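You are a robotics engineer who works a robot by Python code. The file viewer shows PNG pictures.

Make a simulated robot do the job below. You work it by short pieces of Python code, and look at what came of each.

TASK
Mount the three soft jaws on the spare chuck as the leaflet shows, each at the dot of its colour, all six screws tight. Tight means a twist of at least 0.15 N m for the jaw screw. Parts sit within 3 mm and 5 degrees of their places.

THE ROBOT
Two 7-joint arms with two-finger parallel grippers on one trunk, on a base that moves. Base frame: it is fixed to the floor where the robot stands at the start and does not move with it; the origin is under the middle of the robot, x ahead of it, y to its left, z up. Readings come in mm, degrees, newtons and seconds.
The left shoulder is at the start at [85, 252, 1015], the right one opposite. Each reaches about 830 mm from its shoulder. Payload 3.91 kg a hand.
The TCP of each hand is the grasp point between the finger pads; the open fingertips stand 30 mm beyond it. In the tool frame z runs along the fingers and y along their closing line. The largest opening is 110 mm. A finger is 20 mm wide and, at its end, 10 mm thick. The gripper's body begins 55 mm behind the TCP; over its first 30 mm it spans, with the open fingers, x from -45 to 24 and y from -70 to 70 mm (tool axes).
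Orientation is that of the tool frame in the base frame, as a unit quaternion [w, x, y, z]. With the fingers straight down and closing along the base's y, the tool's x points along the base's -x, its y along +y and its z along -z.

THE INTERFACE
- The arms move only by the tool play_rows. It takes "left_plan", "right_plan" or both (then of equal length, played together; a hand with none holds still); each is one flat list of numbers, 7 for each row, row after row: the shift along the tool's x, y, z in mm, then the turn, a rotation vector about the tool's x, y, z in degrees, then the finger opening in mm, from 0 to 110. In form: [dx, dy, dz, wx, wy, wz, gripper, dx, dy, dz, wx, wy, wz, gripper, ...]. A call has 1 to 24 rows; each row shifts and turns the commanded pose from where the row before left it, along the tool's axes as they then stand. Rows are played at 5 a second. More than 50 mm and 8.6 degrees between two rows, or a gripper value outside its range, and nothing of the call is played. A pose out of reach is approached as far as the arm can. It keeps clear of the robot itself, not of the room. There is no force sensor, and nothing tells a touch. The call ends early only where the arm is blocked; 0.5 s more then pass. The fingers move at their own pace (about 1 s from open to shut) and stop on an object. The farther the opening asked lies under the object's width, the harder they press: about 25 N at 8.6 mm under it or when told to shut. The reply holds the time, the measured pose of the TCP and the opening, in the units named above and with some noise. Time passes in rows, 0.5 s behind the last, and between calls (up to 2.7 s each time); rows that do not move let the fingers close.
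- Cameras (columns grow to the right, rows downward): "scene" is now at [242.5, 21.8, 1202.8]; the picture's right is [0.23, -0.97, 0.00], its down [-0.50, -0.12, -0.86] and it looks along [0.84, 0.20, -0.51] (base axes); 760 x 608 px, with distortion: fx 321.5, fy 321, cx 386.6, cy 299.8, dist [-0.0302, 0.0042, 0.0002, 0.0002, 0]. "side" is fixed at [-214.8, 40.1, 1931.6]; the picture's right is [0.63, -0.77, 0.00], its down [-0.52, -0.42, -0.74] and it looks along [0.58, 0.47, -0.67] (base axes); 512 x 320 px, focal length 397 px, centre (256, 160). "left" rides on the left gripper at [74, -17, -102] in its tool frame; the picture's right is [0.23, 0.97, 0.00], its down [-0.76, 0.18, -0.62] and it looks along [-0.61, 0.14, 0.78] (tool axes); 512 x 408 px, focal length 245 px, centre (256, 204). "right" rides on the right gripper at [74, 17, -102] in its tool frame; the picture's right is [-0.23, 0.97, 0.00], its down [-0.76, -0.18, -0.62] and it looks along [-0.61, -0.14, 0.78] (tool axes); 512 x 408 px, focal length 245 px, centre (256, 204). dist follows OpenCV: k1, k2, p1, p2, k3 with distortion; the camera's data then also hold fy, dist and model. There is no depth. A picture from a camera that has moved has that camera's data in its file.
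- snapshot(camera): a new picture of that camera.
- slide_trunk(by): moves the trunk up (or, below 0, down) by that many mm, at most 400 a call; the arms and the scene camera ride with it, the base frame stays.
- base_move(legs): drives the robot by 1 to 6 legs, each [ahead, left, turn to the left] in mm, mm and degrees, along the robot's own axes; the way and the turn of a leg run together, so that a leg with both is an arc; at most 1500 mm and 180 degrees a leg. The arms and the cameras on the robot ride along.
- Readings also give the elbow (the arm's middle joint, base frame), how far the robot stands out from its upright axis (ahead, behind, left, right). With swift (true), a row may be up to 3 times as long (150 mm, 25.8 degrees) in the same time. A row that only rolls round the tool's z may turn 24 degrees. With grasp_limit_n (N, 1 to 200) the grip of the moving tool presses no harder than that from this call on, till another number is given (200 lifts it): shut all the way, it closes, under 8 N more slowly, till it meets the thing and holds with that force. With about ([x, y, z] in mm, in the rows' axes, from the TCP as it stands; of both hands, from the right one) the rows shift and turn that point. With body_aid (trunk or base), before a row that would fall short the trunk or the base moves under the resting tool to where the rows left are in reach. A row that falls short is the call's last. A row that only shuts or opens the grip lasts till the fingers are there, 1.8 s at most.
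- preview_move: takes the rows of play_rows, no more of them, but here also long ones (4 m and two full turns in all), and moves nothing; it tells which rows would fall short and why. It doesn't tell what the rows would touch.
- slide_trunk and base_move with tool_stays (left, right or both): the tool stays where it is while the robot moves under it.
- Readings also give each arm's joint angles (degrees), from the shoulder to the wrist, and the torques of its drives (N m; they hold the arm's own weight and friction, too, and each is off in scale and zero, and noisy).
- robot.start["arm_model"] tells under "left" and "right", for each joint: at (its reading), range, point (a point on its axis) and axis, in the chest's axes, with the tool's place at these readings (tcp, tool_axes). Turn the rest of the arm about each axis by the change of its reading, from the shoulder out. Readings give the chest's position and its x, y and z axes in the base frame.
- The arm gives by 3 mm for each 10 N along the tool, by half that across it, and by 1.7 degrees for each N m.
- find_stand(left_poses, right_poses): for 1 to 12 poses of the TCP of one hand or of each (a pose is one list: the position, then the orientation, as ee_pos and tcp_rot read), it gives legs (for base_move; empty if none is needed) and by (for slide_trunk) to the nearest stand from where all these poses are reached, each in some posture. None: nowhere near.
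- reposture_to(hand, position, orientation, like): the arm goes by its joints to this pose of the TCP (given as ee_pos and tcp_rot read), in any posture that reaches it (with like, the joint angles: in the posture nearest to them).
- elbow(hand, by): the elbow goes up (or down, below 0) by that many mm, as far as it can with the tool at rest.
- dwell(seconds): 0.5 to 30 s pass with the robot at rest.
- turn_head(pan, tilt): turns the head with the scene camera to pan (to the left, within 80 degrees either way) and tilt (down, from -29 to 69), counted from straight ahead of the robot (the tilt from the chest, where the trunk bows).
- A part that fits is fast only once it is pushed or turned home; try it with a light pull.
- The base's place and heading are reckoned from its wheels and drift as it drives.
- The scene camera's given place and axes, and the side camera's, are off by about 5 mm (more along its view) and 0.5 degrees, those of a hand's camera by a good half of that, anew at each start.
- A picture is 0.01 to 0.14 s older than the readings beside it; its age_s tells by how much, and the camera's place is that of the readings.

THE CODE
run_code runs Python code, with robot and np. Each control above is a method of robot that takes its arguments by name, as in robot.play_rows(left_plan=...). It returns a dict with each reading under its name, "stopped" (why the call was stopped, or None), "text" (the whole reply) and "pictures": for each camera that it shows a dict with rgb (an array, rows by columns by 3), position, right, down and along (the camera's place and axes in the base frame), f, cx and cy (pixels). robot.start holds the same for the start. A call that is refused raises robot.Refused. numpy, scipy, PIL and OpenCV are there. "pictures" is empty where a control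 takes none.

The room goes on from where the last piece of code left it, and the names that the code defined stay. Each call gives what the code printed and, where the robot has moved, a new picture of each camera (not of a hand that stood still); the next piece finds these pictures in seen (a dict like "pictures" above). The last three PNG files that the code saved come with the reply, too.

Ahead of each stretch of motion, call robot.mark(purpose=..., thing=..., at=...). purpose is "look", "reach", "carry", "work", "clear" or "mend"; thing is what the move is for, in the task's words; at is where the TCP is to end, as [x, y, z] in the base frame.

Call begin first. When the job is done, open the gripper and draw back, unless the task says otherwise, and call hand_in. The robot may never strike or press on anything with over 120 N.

Request:
begin()

```text
The code runs in /workdir/runs/start0.
clock: 0.0
left_ee_pos: [371.6, 310.3, 1171.0]
left_tcp_rot: [0.0, 0.0, 1.0, 0.001]
left_finger_gap: 110.2
left_joint angles: [28.3, 133.8, 43.5, 101.1, 141.5, -105.6, 39.0]
left_joint torques: [9.86, 6.34, 5.91, -5.05, 0.02, -0.01, 0.0]
left_elbow: [136.4, 478.8, 1257.0]
right_ee_pos: [425.1, -76.5, 1133.7]
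right_tcp_rot: [0.0, 0.001, 1.0, 0.001]
right_finger_gap: 110.1
right_joint angles: [153.6, 20.5, -71.7, 91.2, -59.6, 115.2, -97.8]
right_joint torques: [15.1, 0.43, 6.99, -3.49, 0.05, -0.02, -0.05]
right_elbow: [363.8, -339.9, 1176.2]
trunk travel left (down, up): [-275.0, 239.0]
robot x, y, heading: [-0.2, 1.4, 0.0]
stands out: [473.0, 319.0, 559.0, 414.0]
chest position: [68.4, 0.7, 1026.9]
chest axes: [[0.82, 0.0, -0.5723], [0.0, 1.0, 0.0], [0.5723, 0.0, 0.82]]
head pan, tilt: [13.5, 30.6]
at 0 s; pictures: scene, right, left, side
```

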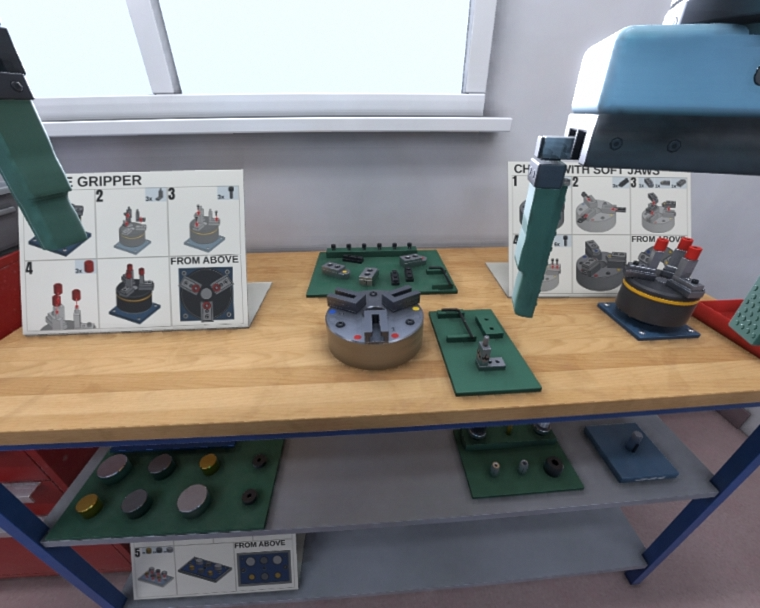

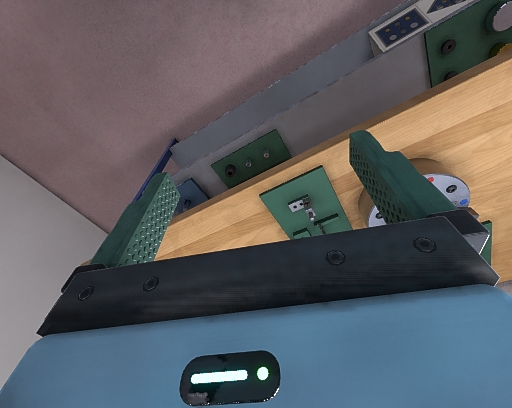

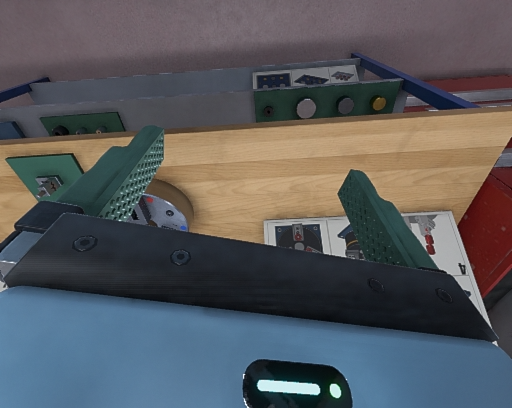

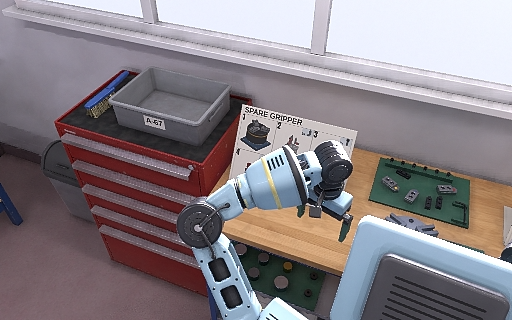

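```python
from PIL import Image
import cv2, os
print(robot.start.keys())
print(robot.start['text'])
print(robot.start['arm_model'])
P=robot.start['pictures']
for k,v in P.items(): print(k,{a:b for a,b in v.items() if a!='rgb'})
def crop(img,box,s,name):
    x0,y0,x1,y1=box
    im=Image.fromarray(img[y0:y1,x0:x1]).resize((int((x1-x0)*s),int((y1-y0)*s)),Image.BICUBIC); im.save(name)
crop(P['scene']['rgb'],(290,225,560,405),4.5,'a.png')
crop(P['scene']['rgb'],(490,150,720,345),5,'b.png')
print(os.getcwd(), os.listdir('.'))
```

```text
dict_keys(['stopped', 'text', 'clock', 'left_ee_pos', 'left_tcp_rot', 'left_finger_gap', 'left_joint angles', 'left_joint torques', 'left_elbow', 'right_ee_pos', 'right_tcp_rot', 'right_finger_gap', 'right_joint angles', 'right_joint torques', 'right_elbow', 'trunk travel left (down, up)', 'robot x, y, heading', 'stands out', 'chest position', 'chest axes', 'head pan, tilt', 'pictures', 'arm_model'])
clock: 0.0
left_ee_pos: [371.6, 310.3, 1171.0]
left_tcp_rot: [0.0, 0.0, 1.0, 0.001]
left_finger_gap: 110.2
left_joint angles: [28.3, 133.8, 43.5, 101.1, 141.5, -105.6, 39.0]
left_joint torques: [9.86, 6.34, 5.91, -5.05, 0.02, -0.01, 0.0]
left_elbow: [136.4, 478.8, 1257.0]
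right_ee_pos: [425.1, -76.5, 1133.7]
right_tcp_rot: [0.0, 0.001, 1.0, 0.001]
right_finger_gap: 110.1
right_joint angles: [153.6, 20.5, -71.7, 91.2, -59.6, 115.2, -97.8]
right_joint torques: [15.1, 0.43, 6.99, -3.49, 0.05, -0.02, -0.05]
right_elbow: [363.8, -339.9, 1176.2]
trunk travel left (down, up): [-275.0, 239.0]
robot x, y, heading: [-0.2, 1.4, 0.0]
stands out: [473.0, 319.0, 559.0, 414.0]
chest position: [68.4, 0.7, 1026.9]
chest axes: [[0.82, 0.0, -0.5723], [0.0, 1.0, 0.0], [0.5723, 0.0, 0.82]]
head pan, tilt: [13.5, 30.6]
{'left': {'at': [28.29, 133.79, 43.48, 101.14, 141.45, -105.62, 39.04], 'range': [[-66.0, 170.0], [-23.0, 147.0], [-147.0, 147.0], [2.0, 144.0], [-164.0, 164.0], [-115.0, 115.0], [-172.0, 172.0]], 'point': [[20.0, 182.0, 0.0], [20.0, 252.0, 0.0], [-12.7, 324.1, 60.8], [-77.0, 478.0, 226.2], [-39.2, 436.8, 312.5], [56.8, 310.1, 448.0], [88.2, 310.1, 402.9]], 'axis': [[0.0, -1.0, 0.0], [0.8806, 0.0, 0.4739], [0.328, -0.7219, -0.6094], [0.8541, 0.5022, -0.1352], [-0.4594, 0.6067, -0.6488], [-0.5161, -0.7768, -0.361], [-0.5726, -0.0006, 0.8199]], 'slides': [False, False, False, False, False, False, False], 'tcp': [165.5, 310.2, 292.2], 'tool_axes': [[-0.8199, 0.0, -0.5726], [-0.0003, 1.0, 0.0005], [0.5726, 0.0006, -0.8199]]}, 'right': {'at': [153.62, 20.52, -71.68, 91.19, -59.55, 115.16, -97.76], 'range': [[-66.0, 170.0], [-23.0, 147.0], [-147.0, 147.0], [2.0, 144.0], [-164.0, 164.0], [-115.0, 115.0], [-172.0, 172.0]], 'point': [[20.0, -182.0, 0.0], [20.0, -252.0, 0.0], [61.6, -287.0, 83.8], [154.5, -342.0, 292.4], [152.9, -263.8, 359.1], [123.1, -76.6, 446.9], [154.6, -76.6, 401.8]], 'axis': [[0.0, -1.0, 0.0], [0.8959, 0.0, -0.4443], [0.4162, -0.3505, 0.839], [-0.8994, -0.2944, 0.3231], [-0.1424, 0.8962, 0.4203], [-0.8121, 0.137, -0.5672], [0.5727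, 0.001, -0.8197]], 'slides': [False, False, False, False, False, False, False], 'tcp': [232.0, -76.4, 291.2], 'tool_axes': [[-0.8197, 0.0019, -0.5727], [0.001, 1.0, 0.0019], [0.5727, 0.001, -0.8197]]}}
scene {'position': array([ 242.5,   21.8, 1202.8]), 'right': array([ 0.2336, -0.9723,  0.    ]), 'down': array([-0.4953, -0.119 , -0.8605]), 'along': array([ 0.8367,  0.201 , -0.5094]), 'f': 321.5, 'cx': 386.6, 'cy': 299.8, 'fy': 321.0, 'dist': array([-0.0302,  0.0042,  0.0002,  0.0002,  0.    ]), 'model': 'radial', 'age_s': 0.019}
right {'position': array([ 351.2,  -60.8, 1235. ]), 'right': array([0.2283, 0.9736, 0.0013]), 'down': array([ 0.7611, -0.1793,  0.6233]), 'along': array([ 0.6071, -0.1413, -0.782 ]), 'f': 245.1, 'cx': 256.0, 'cy': 204.0, 'age_s': 0.033}
left {'position': array([ 297.5,  292.5, 1274.9]), 'right': array([-2.268e-01,  9.739e-01,  8.000e-04]), 'down': array([0.7612, 0.1767, 0.624 ]), 'along': array([ 0.6076,  0.1421, -0.7815]), 'f': 245.1, 'cx': 256.0, 'cy': 204.0, 'age_s': 0.048}
side {'position': array([-214.8,   40.1, 1931.6]), 'right': array([ 0.6348, -0.7726,  0.    ]), 'down': array([-0.5158, -0.4238, -0.7446]), 'along': array([ 0.5753,  0.4727, -0.6676]), 'f': 396.7, 'cx': 256.0, 'cy': 160.0, 'age_s': 0.067}
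/workdir/runs/start0 ['now.json', '.link', '.new', 'a.png', '.mark', '.shown', 'printed.txt', 'pics', 'b.png']
at 0 s; pictures: a.png, b.png
```

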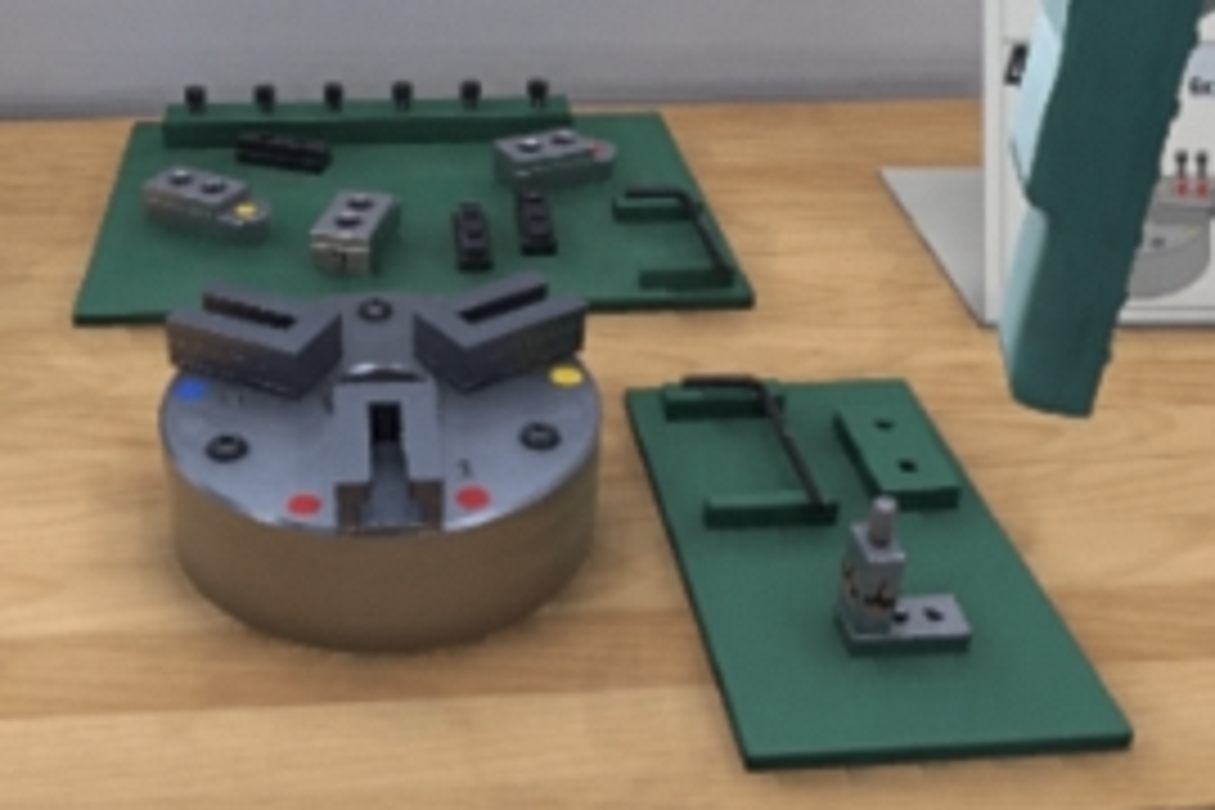

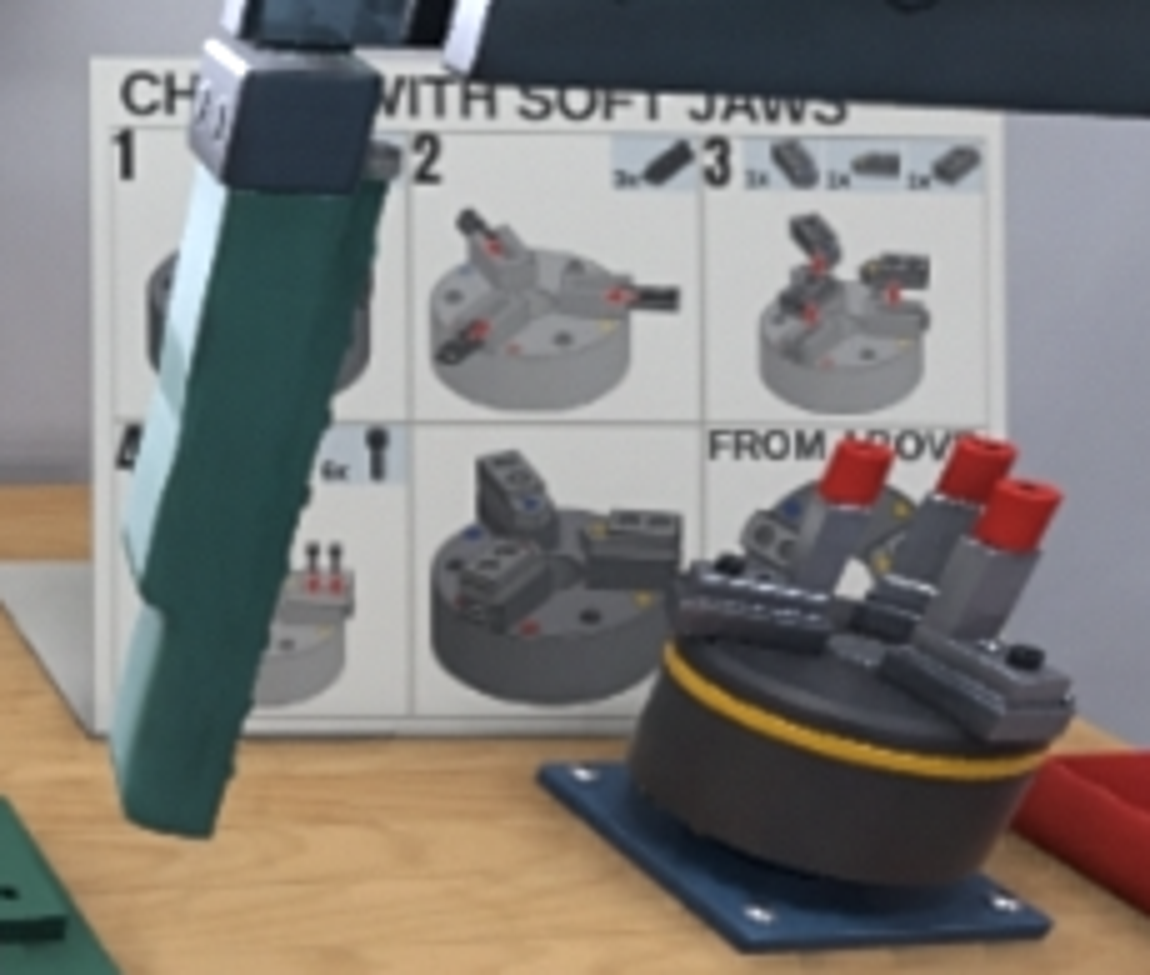

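```python
lib = r'''
import numpy as np, cv2
from PIL import Image, ImageDraw
from scipy.spatial.transform import Rotation as Rot
np.set_printoptions(precision=2,suppress=True,linewidth=160)
def camR(c): 
    R=np.array([c['right'],c['down'],c['along']],float)
    U,_,V=np.linalg.svd(R); return U@V
def camK(c): return np.array([[c['f'],0,c['cx']],[0,c.get('fy',c['f']),c['cy']],[0,0,1.]])
def camD(c): return np.array(c.get('dist',np.zeros(5)),float)
def proj(c,X):
    X=np.atleast_2d(np.array(X,float)); Y=(X-c['position'])@camR(c).T
    x=Y[:,0]/Y[:,2]; y=Y[:,1]/Y[:,2]; k1,k2,p1,p2,k3=camD(c); r2=x*x+y*y
    s=1+k1*r2+k2*r2**2+k3*r2**3
    xd=x*s+2*p1*x*y+p2*(r2+2*x*x); yd=y*s+p1*(r2+2*y*y)+2*p2*x*y
    return np.c_[c['f']*xd+c['cx'],c.get('fy',c['f'])*yd+c['cy']]
def ray(c,uv):
    p=cv2.undistortPoints(np.array(uv,float).reshape(-1,1,2),camK(c),camD(c)).reshape(-1,2)
    d=np.c_[p,np.ones(len(p))]@camR(c); return d/np.linalg.norm(d,axis=1)[:,None]
def onz(c,uv,z):
    d=ray(c,uv); t=(z-c['position'][2])/d[:,2]; return c['position']+d*t[:,None]
def tri(obs):
    A=np.zeros((3,3));b=np.zeros(3)
    for c,uv in obs:
        d=ray(c,uv)[0];M=np.eye(3)-np.outer(d,d);A+=M;b+=M@c['position']
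    X=np.linalg.solve(A,b)
    return X,[ (proj(c,X)[0]-uv).round(2) for c,uv in obs]
def zoom(img,box,s,name=None,step=10,gamma=1.0,pts=None,lines=None,grid=True):
    x0,y0,x1,y1=[int(v) for v in box]
    im=np.asarray(img,np.float32)
    W=int((x1-x0)*s);H=int((y1-y0)*s)
    M=np.array([[1/s,0,x0],[0,1/s,y0]],np.float32)
    o=cv2.warpAffine(im,M,(W,H),flags=cv2.INTER_CUBIC|cv2.WARP_INVERSE_MAP)
    o=255*(np.clip(o,0,255)/255)**gamma
    I=Image.fromarray(o.astype(np.uint8));d=ImageDraw.Draw(I)
    if grid:
        for x in range((x0//step+1)*step,x1,step):
            d.line([((x-x0)*s,0),((x-x0)*s,8)],fill=(255,255,0));d.text(((x-x0)*s+2,8),str(x),fill=(255,255,0))
        for y in range((y0//step+1)*step,y1,step):
            d.line([(0,(y-y0)*s),(8,(y-y0)*s)],fill=(255,255,0));d.text((10,(y-y0)*s-5),str(y),fill=(255,255,0))
    if pts is not None:
        for p in np.atleast_2d(pts):
            x=(p[0]-x0)*s;y=(p[1]-y0)*s
            d.line([(x-4,y),(x+4,y)],fill=(255,0,255));d.line([(x,y-4),(x,y+4)],fill=(255,0,255))
    if lines is not None:
        for L in lines:
            d.line([((p[0]-x0)*s,(p[1]-y0)*s) for p in L],fill=(0,255,255))
    if name: I.save(name)
    return I
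def q2R(q): return Rot.from_quat([q[1],q[2],q[3],q[0]]).as_matrix()
def R2q(R):
    q=Rot.from_matrix(R).as_quat(); return [q[3],q[0],q[1],q[2]]
'''
open('lib.py','w').write(lib); exec(lib)
def snap(cam,n=6):
    ims=[];cs=[]
    for i in range(n):
        r=robot.snapshot(camera=cam); c=r['pictures'][cam]; ims.append(c['rgb'].astype(np.float32)); cs.append(c)
    c=dict(cs[-1]); c['rgb']=np.mean(ims,0)
    for k in ['position','right','down','along']: c[k]=np.mean([x[k] for x in cs],0)
    c['std']=np.std([x['position'] for x in cs],0)
    c['r']=r
    return c
S0={k:snap(k) for k in ['scene','left','right','side']}
print(S0['scene']['r']['text'])
for k in S0: print(k,S0[k]['position'],S0[k]['std'])
zoom(S0['scene']['rgb'],(295,230,470,375),7,'a.png',gamma=0.8)
zoom(S0['right']['rgb'],(240,130,512,270),4.5,'b.png',gamma=0.8)
zoom(S0['side']['rgb'],(355,145,500,260),8,'c.png',gamma=0.8)
```

```text
taken
scene [ 242.5   21.8 1202.8] [0. 0. 0.]
left [ 297.5  292.5 1274.9] [0. 0. 0.]
right [ 351.2  -60.8 1235. ] [0. 0. 0.]
side [-214.8   40.1 1931.6] [0. 0. 0.]
at 0 s; pictures: a.png, b.png, c.png
```

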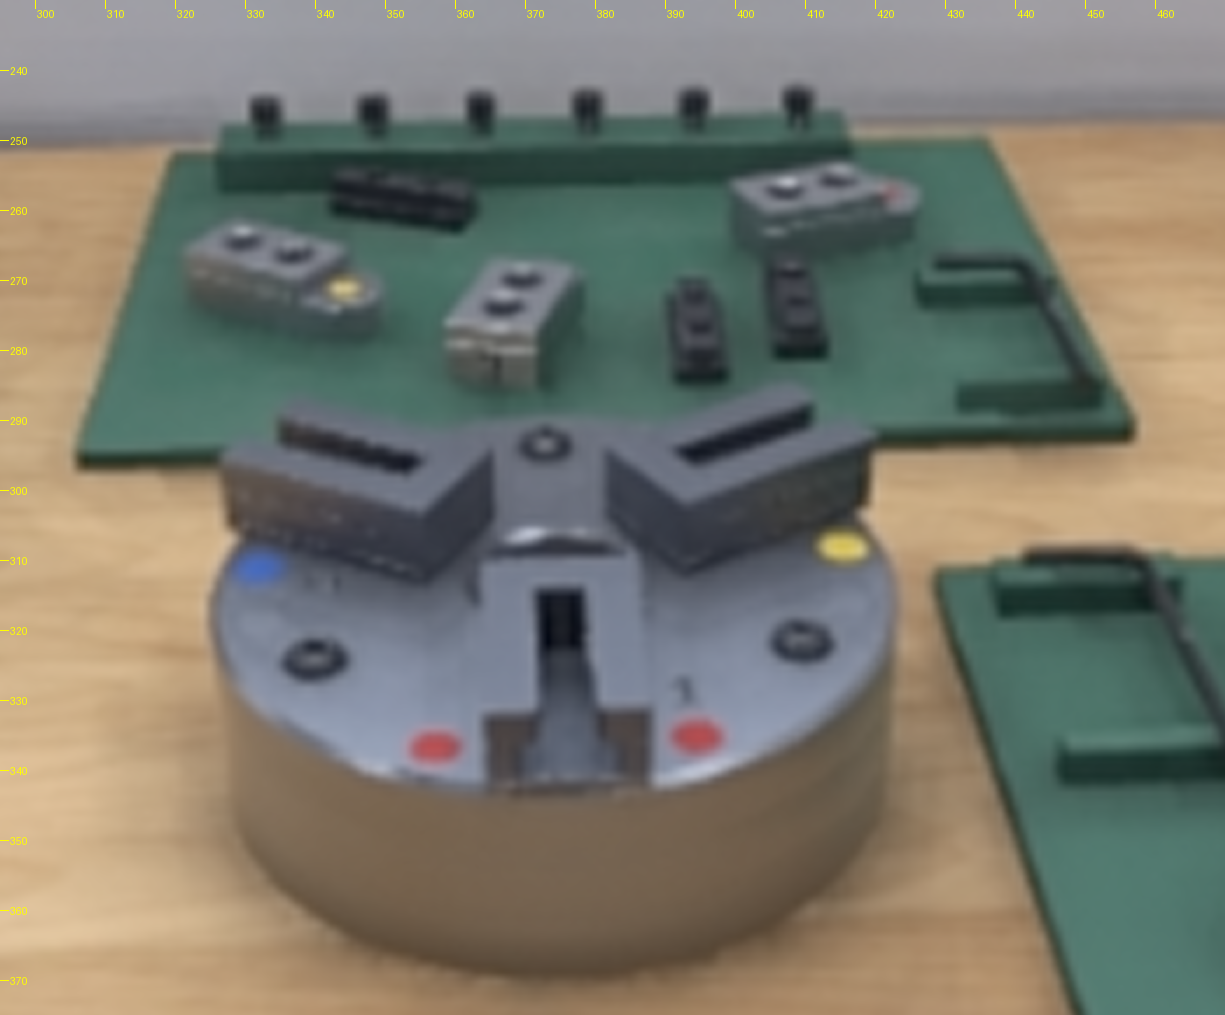

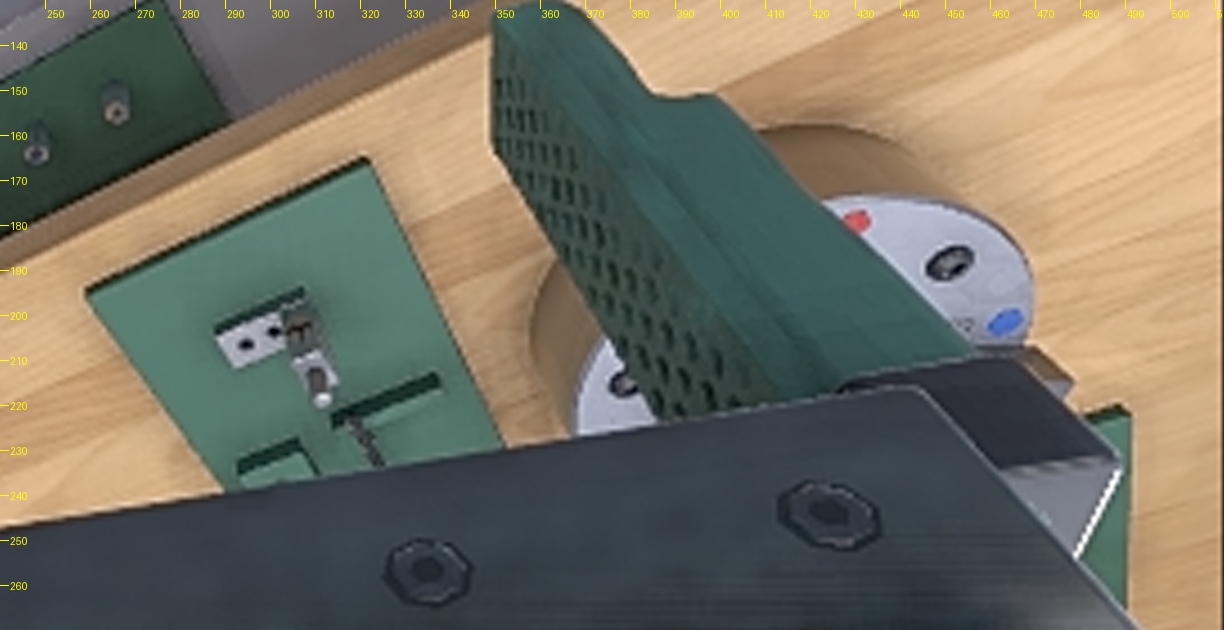

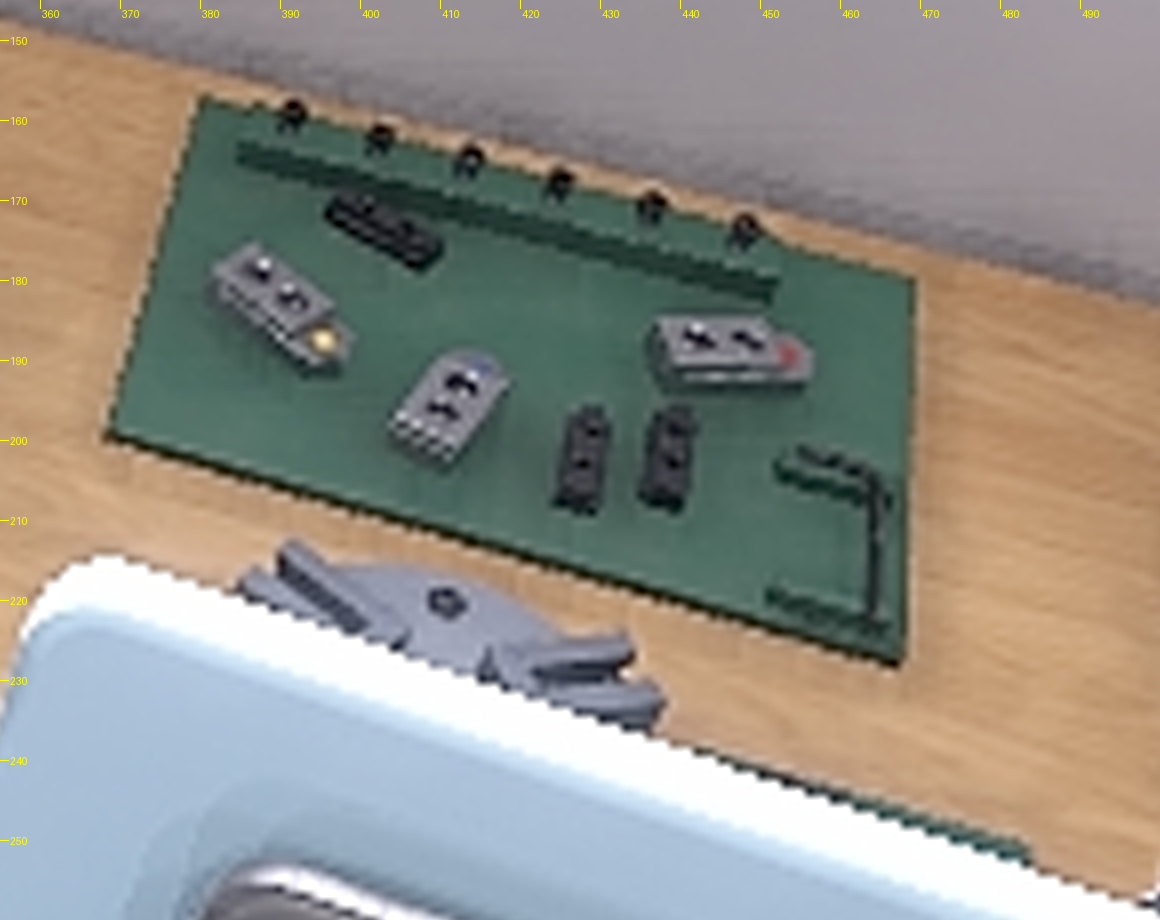

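```python
sc,sd,rc,lc=S0['scene'],S0['side'],S0['right'],S0['left']
zoom(lc['rgb'],(0,140,210,250),6,'a.png',gamma=0.8)
zoom(sc['rgb'],(420,295,550,400),9,'b.png',gamma=0.8)
for n,o in dict(
 matFL=[(sc,(305.8,295)),(sd,(368,198.5))],
 matFR=[(sc,(457,291)),(sd,(468.2,227))],
 matBL=[(sc,(319.3,252)),(sd,(380,157))],
 matBR=[(sc,(436.3,249.7)),(sd,(469.5,180))],
 ydot=[(sc,(344,271)),(sd,(395.5,187.5))],
 rdot=[(sc,(422,257.7)),(sd,(453.5,189.3))],
 s1=[(sc,(332.8,245)),(sd,(391.6,159))],
 s6=[(sc,(409,244)),(sd,(448.2,173.4))],
 bolt=[(sc,(372.8,293.3)),(sd,(410.8,220.2))],
 cblue=[(sc,(331.8,311)),(rc,(463.5,201.5))],
 cboltL=[(sc,(339.8,324.2)),(rc,(451,188.5))],
 credL=[(sc,(357,336.6)),(rc,(430,179.3))],
 mat2FL=[(sc,(456,394)),(rc,(321.5,166))],
 mat2FR=[(sc,(541.5,388.5)),(rc,(259,195))],
 ).items(): print(n,*tri(o))
```

```text
matFL [834.19 358.43 829.24] [array([ 0.23, -0.16]), array([-0.17,  0.06])]
matFR [935.13  19.05 829.55] [array([-1.74, -0.18]), array([1.21, 0.59])]
matBL [1071.28  428.06  836.56] [array([ 0.11, -0.06]), array([-0.09,  0.02])]
matBR [1169.09   92.2   836.88] [array([-1.01,  0.03]), array([0.84, 0.25])]
ydot [928.45 296.98 853.96] [array([-0.12,  0.06]), array([ 0.09, -0.01])]
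rdot [1060.43  121.62  852.56] [array([-1.19,  0.1 ]), array([0.94, 0.24])]
s1 [1049.55  373.78  871.28] [array([-0.11,  0.05]), array([ 0.09, -0.01])]
s6 [1114.48  166.94  868.36] [array([-0.77,  0.11]), array([0.63, 0.11])]
bolt [788.12 182.88 881.33] [array([-0.57,  0.21]), array([ 0.39, -0.  ])]
cblue [690.65 231.54 895.16] [array([-0.75, -1.25]), array([-1.59, -0.85])]
cboltL [655.68 203.28 894.88] [array([-0.84, -1.36]), array([-1.66, -0.86])]
credL [625.   162.81 898.54] [array([-0.88, -1.37]), array([-1.59, -0.83])]
mat2FL [595.03   2.59 842.53] [array([-1.21, -1.41]), array([-1.27, -0.7 ])]
mat2FR [ 630.41 -121.63  846.63] [array([-1.2 , -1.03]), array([-0.96, -0.49])]
at 0 s; pictures: a.png, b.png
```

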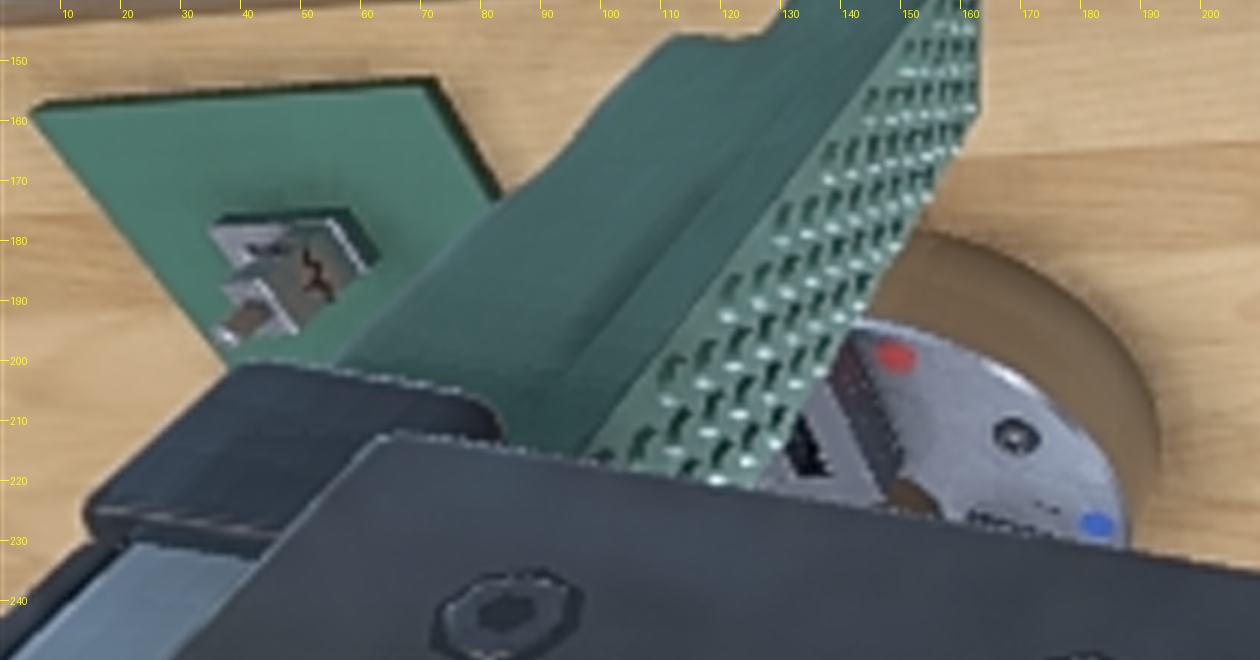

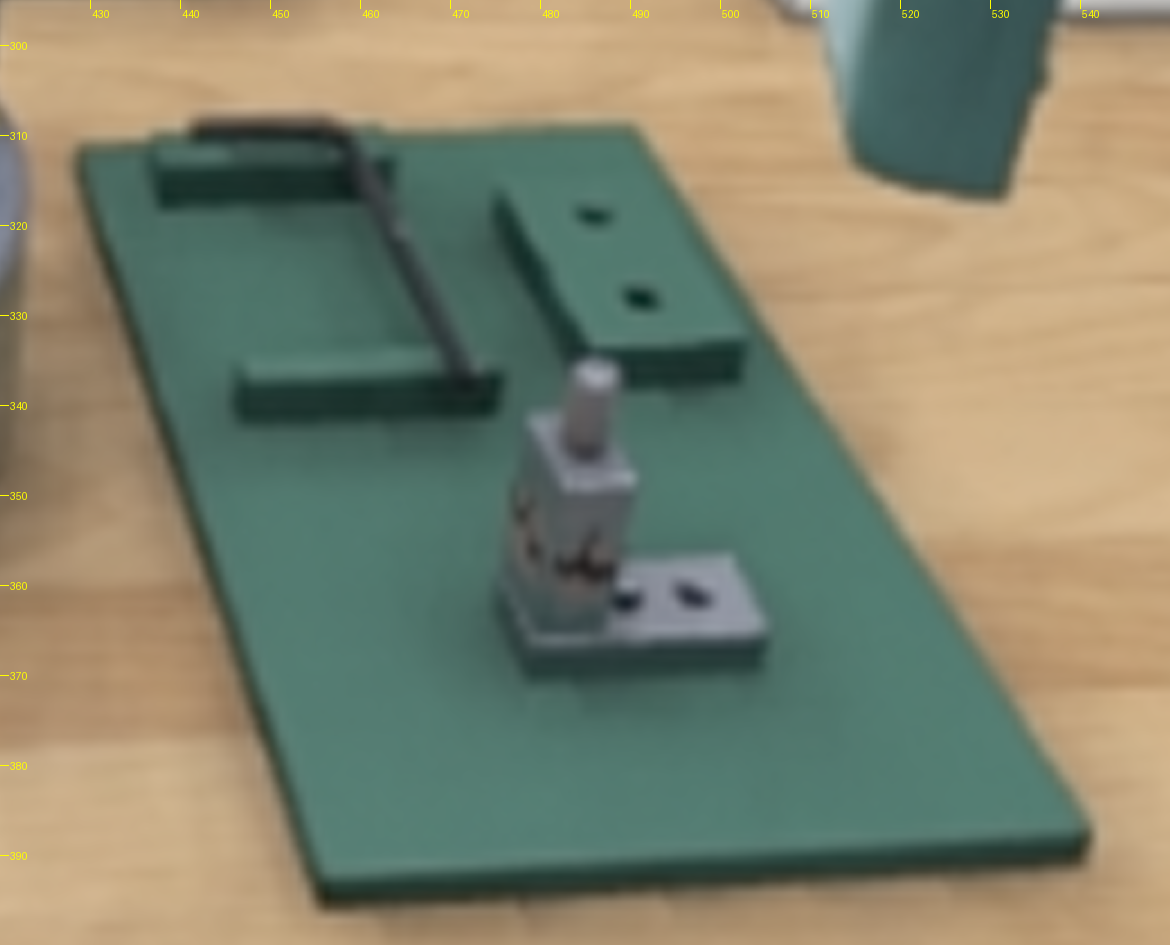

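```python
th=np.radians(16.6); U=np.array([np.cos(th),np.sin(th),0]);V=np.array([-np.sin(th),np.cos(th),0])
def uv(X): X=np.atleast_2d(X); return np.c_[X@U,X@V,X[:,2]]
print('edge',uv(onz(sc,[(10,438),(380,412),(740,388)],835)))
print('back',uv(onz(sc,[(260,252),(480,248)],835)))
print('leaflet base',uv(onz(sc,[(508,297),(486,263),(618,297),(22,335),(248,328),(271,282)],835)))
print('gripper',uv(onz(sc,[(598,304),(638,339),(699,337)],840)))
def Rdown(yaw,tilt=0):
    # fingers down; yaw = direction the hand camera looks to; tilt>0: fingers lean toward that direction
    R0=np.array([[-1,0,0],[0,1,0],[0,0,-1.]]).T
    return Rot.from_euler('z',yaw,degrees=True).as_matrix()@Rot.from_euler('y',-tilt,degrees=True).as_matrix()@R0
print(Rdown(0,30))
def pose(p,R): return [float(x) for x in p]+[float(x) for x in R2q(R)]
for tilt in [0,20,40]:
  for hand in ['left','right']:
    ps=[pose([1049,373,890],Rdown(16.6,tilt)),pose([1114,167,890],Rdown(16.6,tilt)),pose([700,165,930],Rdown(16.6,0))]
    r=robot.find_stand(**{hand+'_poses':ps}); print(tilt,hand,r['text'])
```

```text
edge [[ 525.24  438.23  835.  ]
 [ 547.81  -55.72  835.  ]
 [ 557.6  -621.01  835.  ]]
back [[1163.41  284.97  835.  ]
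 [1158.86 -388.15  835.  ]]
leaflet base [[ 856.67 -360.03  835.  ]
 [1046.11 -370.33  835.  ]
 [ 843.04 -617.22  835.  ]
 [ 762.85  636.24  835.  ]
 [ 764.93  196.06  835.  ]
 [ 961.57  200.77  835.  ]]
gripper [[ 807.62 -543.55  840.  ]
 [ 682.06 -541.48  840.  ]
 [ 680.63 -664.65  840.  ]]
[[-0.87  0.    0.5 ]
 [ 0.    1.    0.  ]
 [-0.5   0.   -0.87]]
0 left legs: None
by: None
0 right legs: None
by: None
20 left legs: [[300.0, -75.0, 0.0], [0.0, 0.0, -30.0]]
by: -100.0
20 right legs: [[225.0, 150.0, 0.0], [0.0, 0.0, 90.0]]
by: 0.0
40 left legs: [[300.0, -75.0, 0.0], [0.0, 0.0, -30.0]]
by: -100.0
40 right legs: [[225.0, 150.0, 0.0], [0.0, 0.0, 60.0]]
by: -100.0
at 0 s; pictures: scene, side
```

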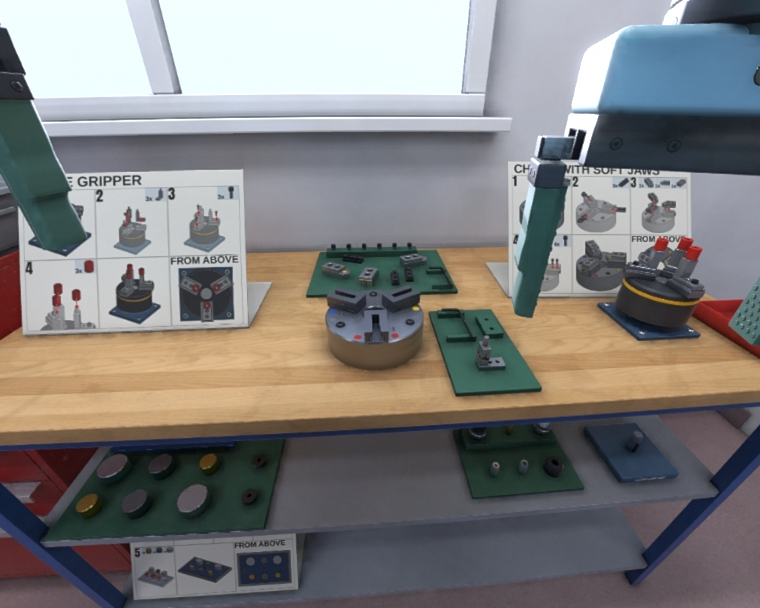

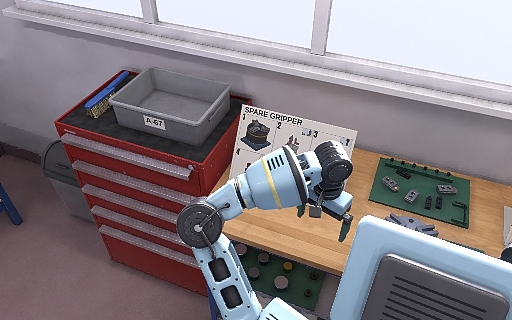

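```python
st=dict(robot.start)
def cur(hand): return np.array(st[hand+'_ee_pos'],float), q2R(st[hand+'_tcp_rot'])
def row(p0,R0,p1,R1,g): 
    return [float(x) for x in R0.T@(np.array(p1)-p0)]+[float(x) for x in Rot.from_matrix(R0.T@R1).as_rotvec(degrees=True)]+[float(g)]
p0,R0=cur('left')
for x in [600,700,750,800,850,900,950]:
    r=robot.preview_move(left_plan=row(p0,R0,[x,252,890],Rdown(0,0),110)); print(x,r['text'])
```

```text
600 every row is in reach
700 left hand would fall short: row 1 (row 1: joint 2 at its end (1 is at the shoulder); short by 82.0 mm and 0.0 degrees; another posture of the arm reaches the last pose; with body_aid the robot looks for a place from which the rows are in reach)
750 left hand would fall short: row 1 (row 1: joint 2 at its end (1 is at the shoulder); short by 143.0 mm and 0.0 degrees; no clear posture reaches the last pose from here; it does with the base 100.0 mm ahead and 0.0 to the left; it does with the tool turned by [0.0, -30.0, 0.0] degrees about the base axes; with body_aid the robot looks for a place from which the rows are in reach)
800 left hand would fall short: row 1 (row 1: joint 2 at its end (1 is at the shoulder); short by 205.0 mm and 0.0 degrees; no clear posture reaches the last pose from here; it does with the base 200.0 mm ahead and 0.0 to the left; with body_aid the robot looks for a place from which the rows are in reach)
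850 left hand would fall short: row 1 (row 1: joint 2 at its end (1 is at the shoulder); short by 263.0 mm and 0.0 degrees; no clear posture reaches the last pose from here; it does with the base 200.0 mm ahead and 0.0 to the left; with body_aid the robot looks for a place from which the rows are in reach)
900 left hand would fall short: row 1 (row 1: joint 2 at its end (1 is at the shoulder); short by 319.0 mm and 0.0 degrees; no clear posture reaches the last pose from here; it does with the base 300.0 mm ahead and 0.0 to the left; with body_aid the robot looks for a place from which the rows are in reach)
950 left hand would fall short: row 1 (row 1: joint 2 at its end (1 is at the shoulder); short by 373.0 mm and 0.0 degrees; no clear posture reaches the last pose from here; it does with the base 300.0 mm ahead and 0.0 to the left; with body_aid the robot looks for a place from which the rows are in reach)
at 0 s; pictures: scene, side
```

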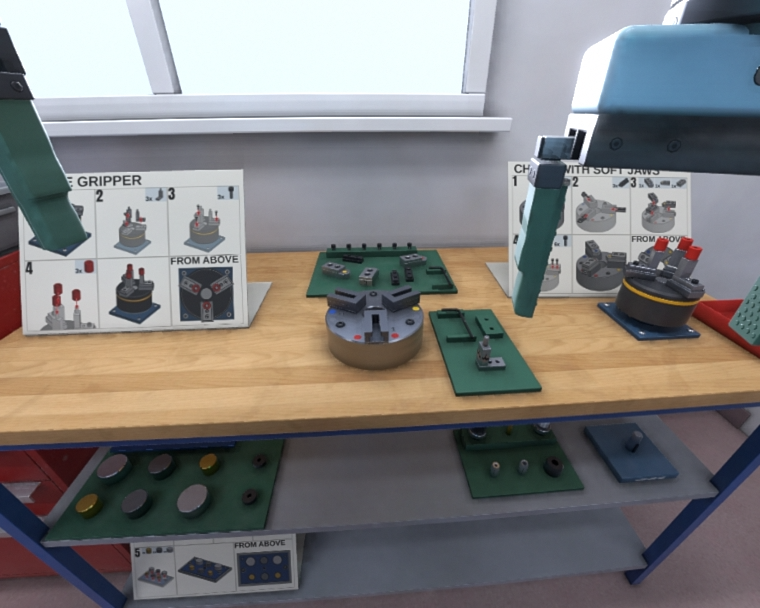

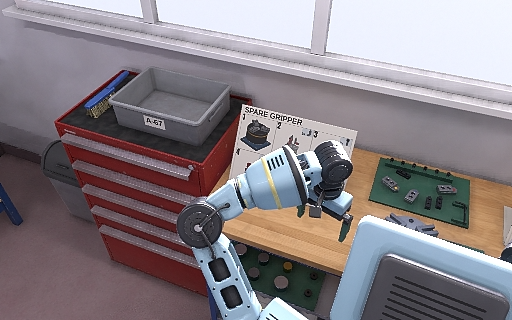

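```python
def W(u,v,z): return u*U+v*V+np.array([0,0,z])
import itertools
for hand in ['left','right']:
  for (u,v,tilt) in [(900,-50,0),(980,-50,0),(1050,-50,0),(1080,-50,0),(1113,-50,0),(1113,58,0),(1113,-160,0),(1113,-50,10),(1113,-50,30),(1113,-50,45)]:
    r=robot.find_stand(**{hand+'_poses':[pose(W(u,v,885),Rdown(16.6,tilt))]})
    L=r['legs']
    if L: 
        b=uv(np.array([L[0][0],L[0][1],0]))[0]; h=sum(l[2] for l in L)
        print(hand,u,v,tilt,L,r['by'],'base uv',b[:2],'rel heading',h-16.6)
    else: print(hand,u,v,tilt,L)
```

```text
left 900 -50 0 [[300.0, -75.0, 0.0]] 0.0 base uv [ 266.07 -157.58] rel heading -16.6
left 980 -50 0 [[300.0, -75.0, 0.0], [0.0, 0.0, -15.0]] 0.0 base uv [ 266.07 -157.58] rel heading -31.6
left 1050 -50 0 [[300.0, -75.0, 0.0], [0.0, 0.0, -30.0]] 0.0 base uv [ 266.07 -157.58] rel heading -46.6
left 1080 -50 0 [[300.0, -75.0, 0.0], [0.0, 0.0, -30.0]] 0.0 base uv [ 266.07 -157.58] rel heading -46.6
left 1113 -50 0 [[300.0, -75.0, 0.0], [0.0, 0.0, -30.0]] 0.0 base uv [ 266.07 -157.58] rel heading -46.6
left 1113 58 0 [[225.0, 150.0, 0.0], [0.0, 0.0, -60.0]] 0.0 base uv [258.48  79.47] rel heading -76.6
left 1113 -160 0 [[300.0, -75.0, 0.0], [0.0, 0.0, -60.0]] 0.0 base uv [ 266.07 -157.58] rel heading -76.6
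left 1113 -50 10 [[300.0, -75.0, 0.0], [0.0, 0.0, -30.0]] 0.0 base uv [ 266.07 -157.58] rel heading -46.6
left 1113 -50 30 [[300.0, -75.0, 0.0], [0.0, 0.0, -30.0]] 0.0 base uv [ 266.07 -157.58] rel heading -46.6
left 1113 -50 45 [[300.0, -75.0, 0.0], [0.0, 0.0, -15.0]] 0.0 base uv [ 266.07 -157.58] rel heading -31.6
right 900 -50 0 [[225.0, 150.0, 0.0], [0.0, 0.0, 30.0]] 0.0 base uv [258.48  79.47] rel heading 13.399999999999999
right 980 -50 0 [[225.0, 75.0, 0.0], [0.0, 0.0, 60.0]] 0.0 base uv [237.05   7.59] rel heading 43.4
right 1050 -50 0 [[300.0, -75.0, 0.0], [0.0, 0.0, 90.0]] 0.0 base uv [ 266.07 -157.58] rel heading 73.4
right 1080 -50 0 [[300.0, -75.0, 0.0], [0.0, 0.0, 90.0]] 0.0 base uv [ 266.07 -157.58] rel heading 73.4
right 1113 -50 0 [[300.0, -75.0, 0.0], [0.0, 0.0, 90.0]] 0.0 base uv [ 266.07 -157.58] rel heading 73.4
right 1113 58 0 [[225.0, 150.0, 0.0], [0.0, 0.0, 90.0]] 0.0 base uv [258.48  79.47] rel heading 73.4
right 1113 -160 0 [[300.0, -75.0, 0.0], [0.0, 0.0, 90.0]] 0.0 base uv [ 266.07 -157.58] rel heading 73.4
right 1113 -50 10 [[300.0, -75.0, 0.0], [0.0, 0.0, 90.0]] 0.0 base uv [ 266.07 -157.58] rel heading 73.4
right 1113 -50 30 [[225.0, 150.0, 0.0], [0.0, 0.0, 60.0]] 0.0 base uv [258.48  79.47] rel heading 43.4
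right 1113 -50 45 [[225.0, 75.0, 0.0], [0.0, 0.0, 60.0]] 0.0 base uv [237.05   7.59] rel heading 43.4
at 0 s; pictures: scene, side
```

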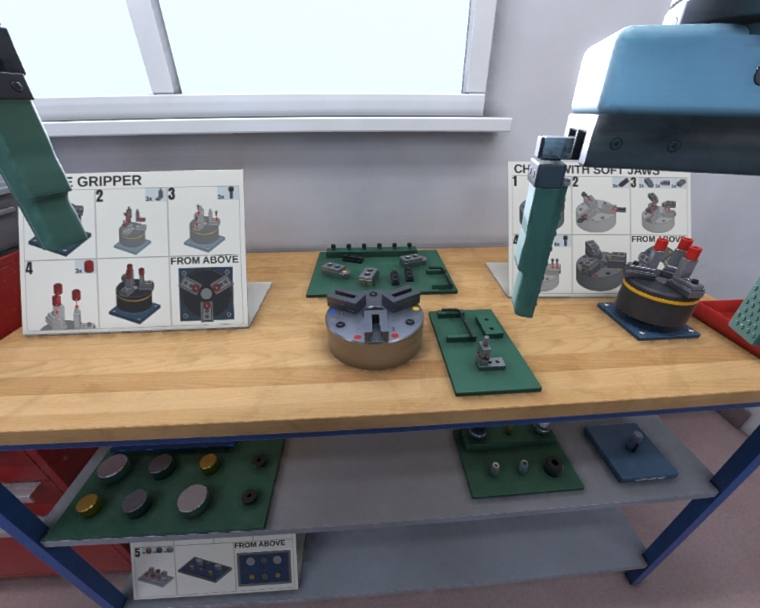

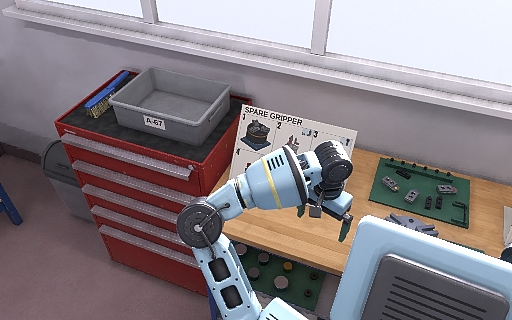

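```python
for n,o in dict(
 cblue=[(lc,(182.8,227.3)),(rc,(463.5,201.5))],
 cboltL=[(lc,(169.3,212.8)),(rc,(451,188.5))],
 credL=[(lc,(149.3,199.3)),(rc,(430,179.3))],
 mat2FL=[(lc,(70.5,155)),(rc,(321,167.5))],
 mat2FR=[(lc,(5.5,159)),(rc,(259.5,196.5))],
 cblue3=[(sc,(331.8,311)),(lc,(182.8,227.3))],
 leafTR=[(sc,(244,170)),(sd,(358,131))],
 ).items(): 
    X,e=tri(o); print(n,X,uv(X),e)
def rectify(c,z,ur,vr,s,name=None,gamma=0.8,frame=None):
    us=np.arange(ur[1],ur[0],-1/s); vs=np.arange(vr[1],vr[0],-1/s)
    VV,UU=np.meshgrid(vs,us)
    if frame is None: o,a,b=np.zeros(3),U,V
    else: o,a,b=frame
    X=o+UU.reshape(-1,1)*a+VV.reshape(-1,1)*b+np.array([0,0,z])
    p=proj(c,X).reshape(len(us),len(vs),2).astype(np.float32)
    im=cv2.remap(np.asarray(c['rgb'],np.float32),p[...,0],p[...,1],cv2.INTER_CUBIC)
    I=Image.fromarray((255*(np.clip(im,0,255)/255)**gamma).astype(np.uint8)); d=ImageDraw.Draw(I)
    step=20 if s<8 else (10 if s<14 else 5)
    for u in range(int(np.ceil(ur[0]/step))*step,int(ur[1]),step):
        y=(ur[1]-u)*s; d.line([(0,y),(8,y)],fill=(255,255,0)); d.text((10,y-5),str(u),fill=(255,255,0))
    for v in range(int(np.ceil(vr[0]/step))*step,int(vr[1]),step):
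        x=(vr[1]-v)*s; d.line([(x,0),(x,8)],fill=(255,255,0)); d.text((x+2,8),str(v),fill=(255,255,0))
    if name: I.save(name)
    return I
rectify(sd,850,(880,1160),(-270,120),2.8,'a.png')
rectify(sc,850,(880,1160),(-270,120),2.8,'b.png')
```

```text
cblue [681.2  224.93 905.7 ] [[717.07  20.95 905.7 ]] [array([-0.09,  0.52]), array([-0.19, -0.62])]
cboltL [646.61 197.06 905.97] [[675.96   4.12 905.97]] [array([-0.1,  0.6]), array([-0.2 , -0.72])]
credL [619.7  159.92 906.45] [[639.56 -23.79 906.45]] [array([-0.07,  0.44]), array([-0.13, -0.52])]
mat2FL [588.99   1.09 856.51] [[ 564.76 -167.22  856.51]] [array([-0.06,  0.96]), array([-0.23, -1.  ])]
mat2FR [ 623.15 -117.69  860.63] [[ 563.55 -290.81  860.63]] [array([-0.1 ,  1.03]), array([-0.24, -1.  ])]
cblue3 [681.78 225.05 901.05] [[717.66  20.89 901.05]] [array([ 0.51, -0.99]), array([ 0.46, -0.82])]
leafTR [ 831.29  452.38 1104.18] [[ 925.88  196.03 1104.18]] [array([ 0.59, -0.32]), array([-0.38,  0.12])]
at 0 s; pictures: a.png, b.png
```

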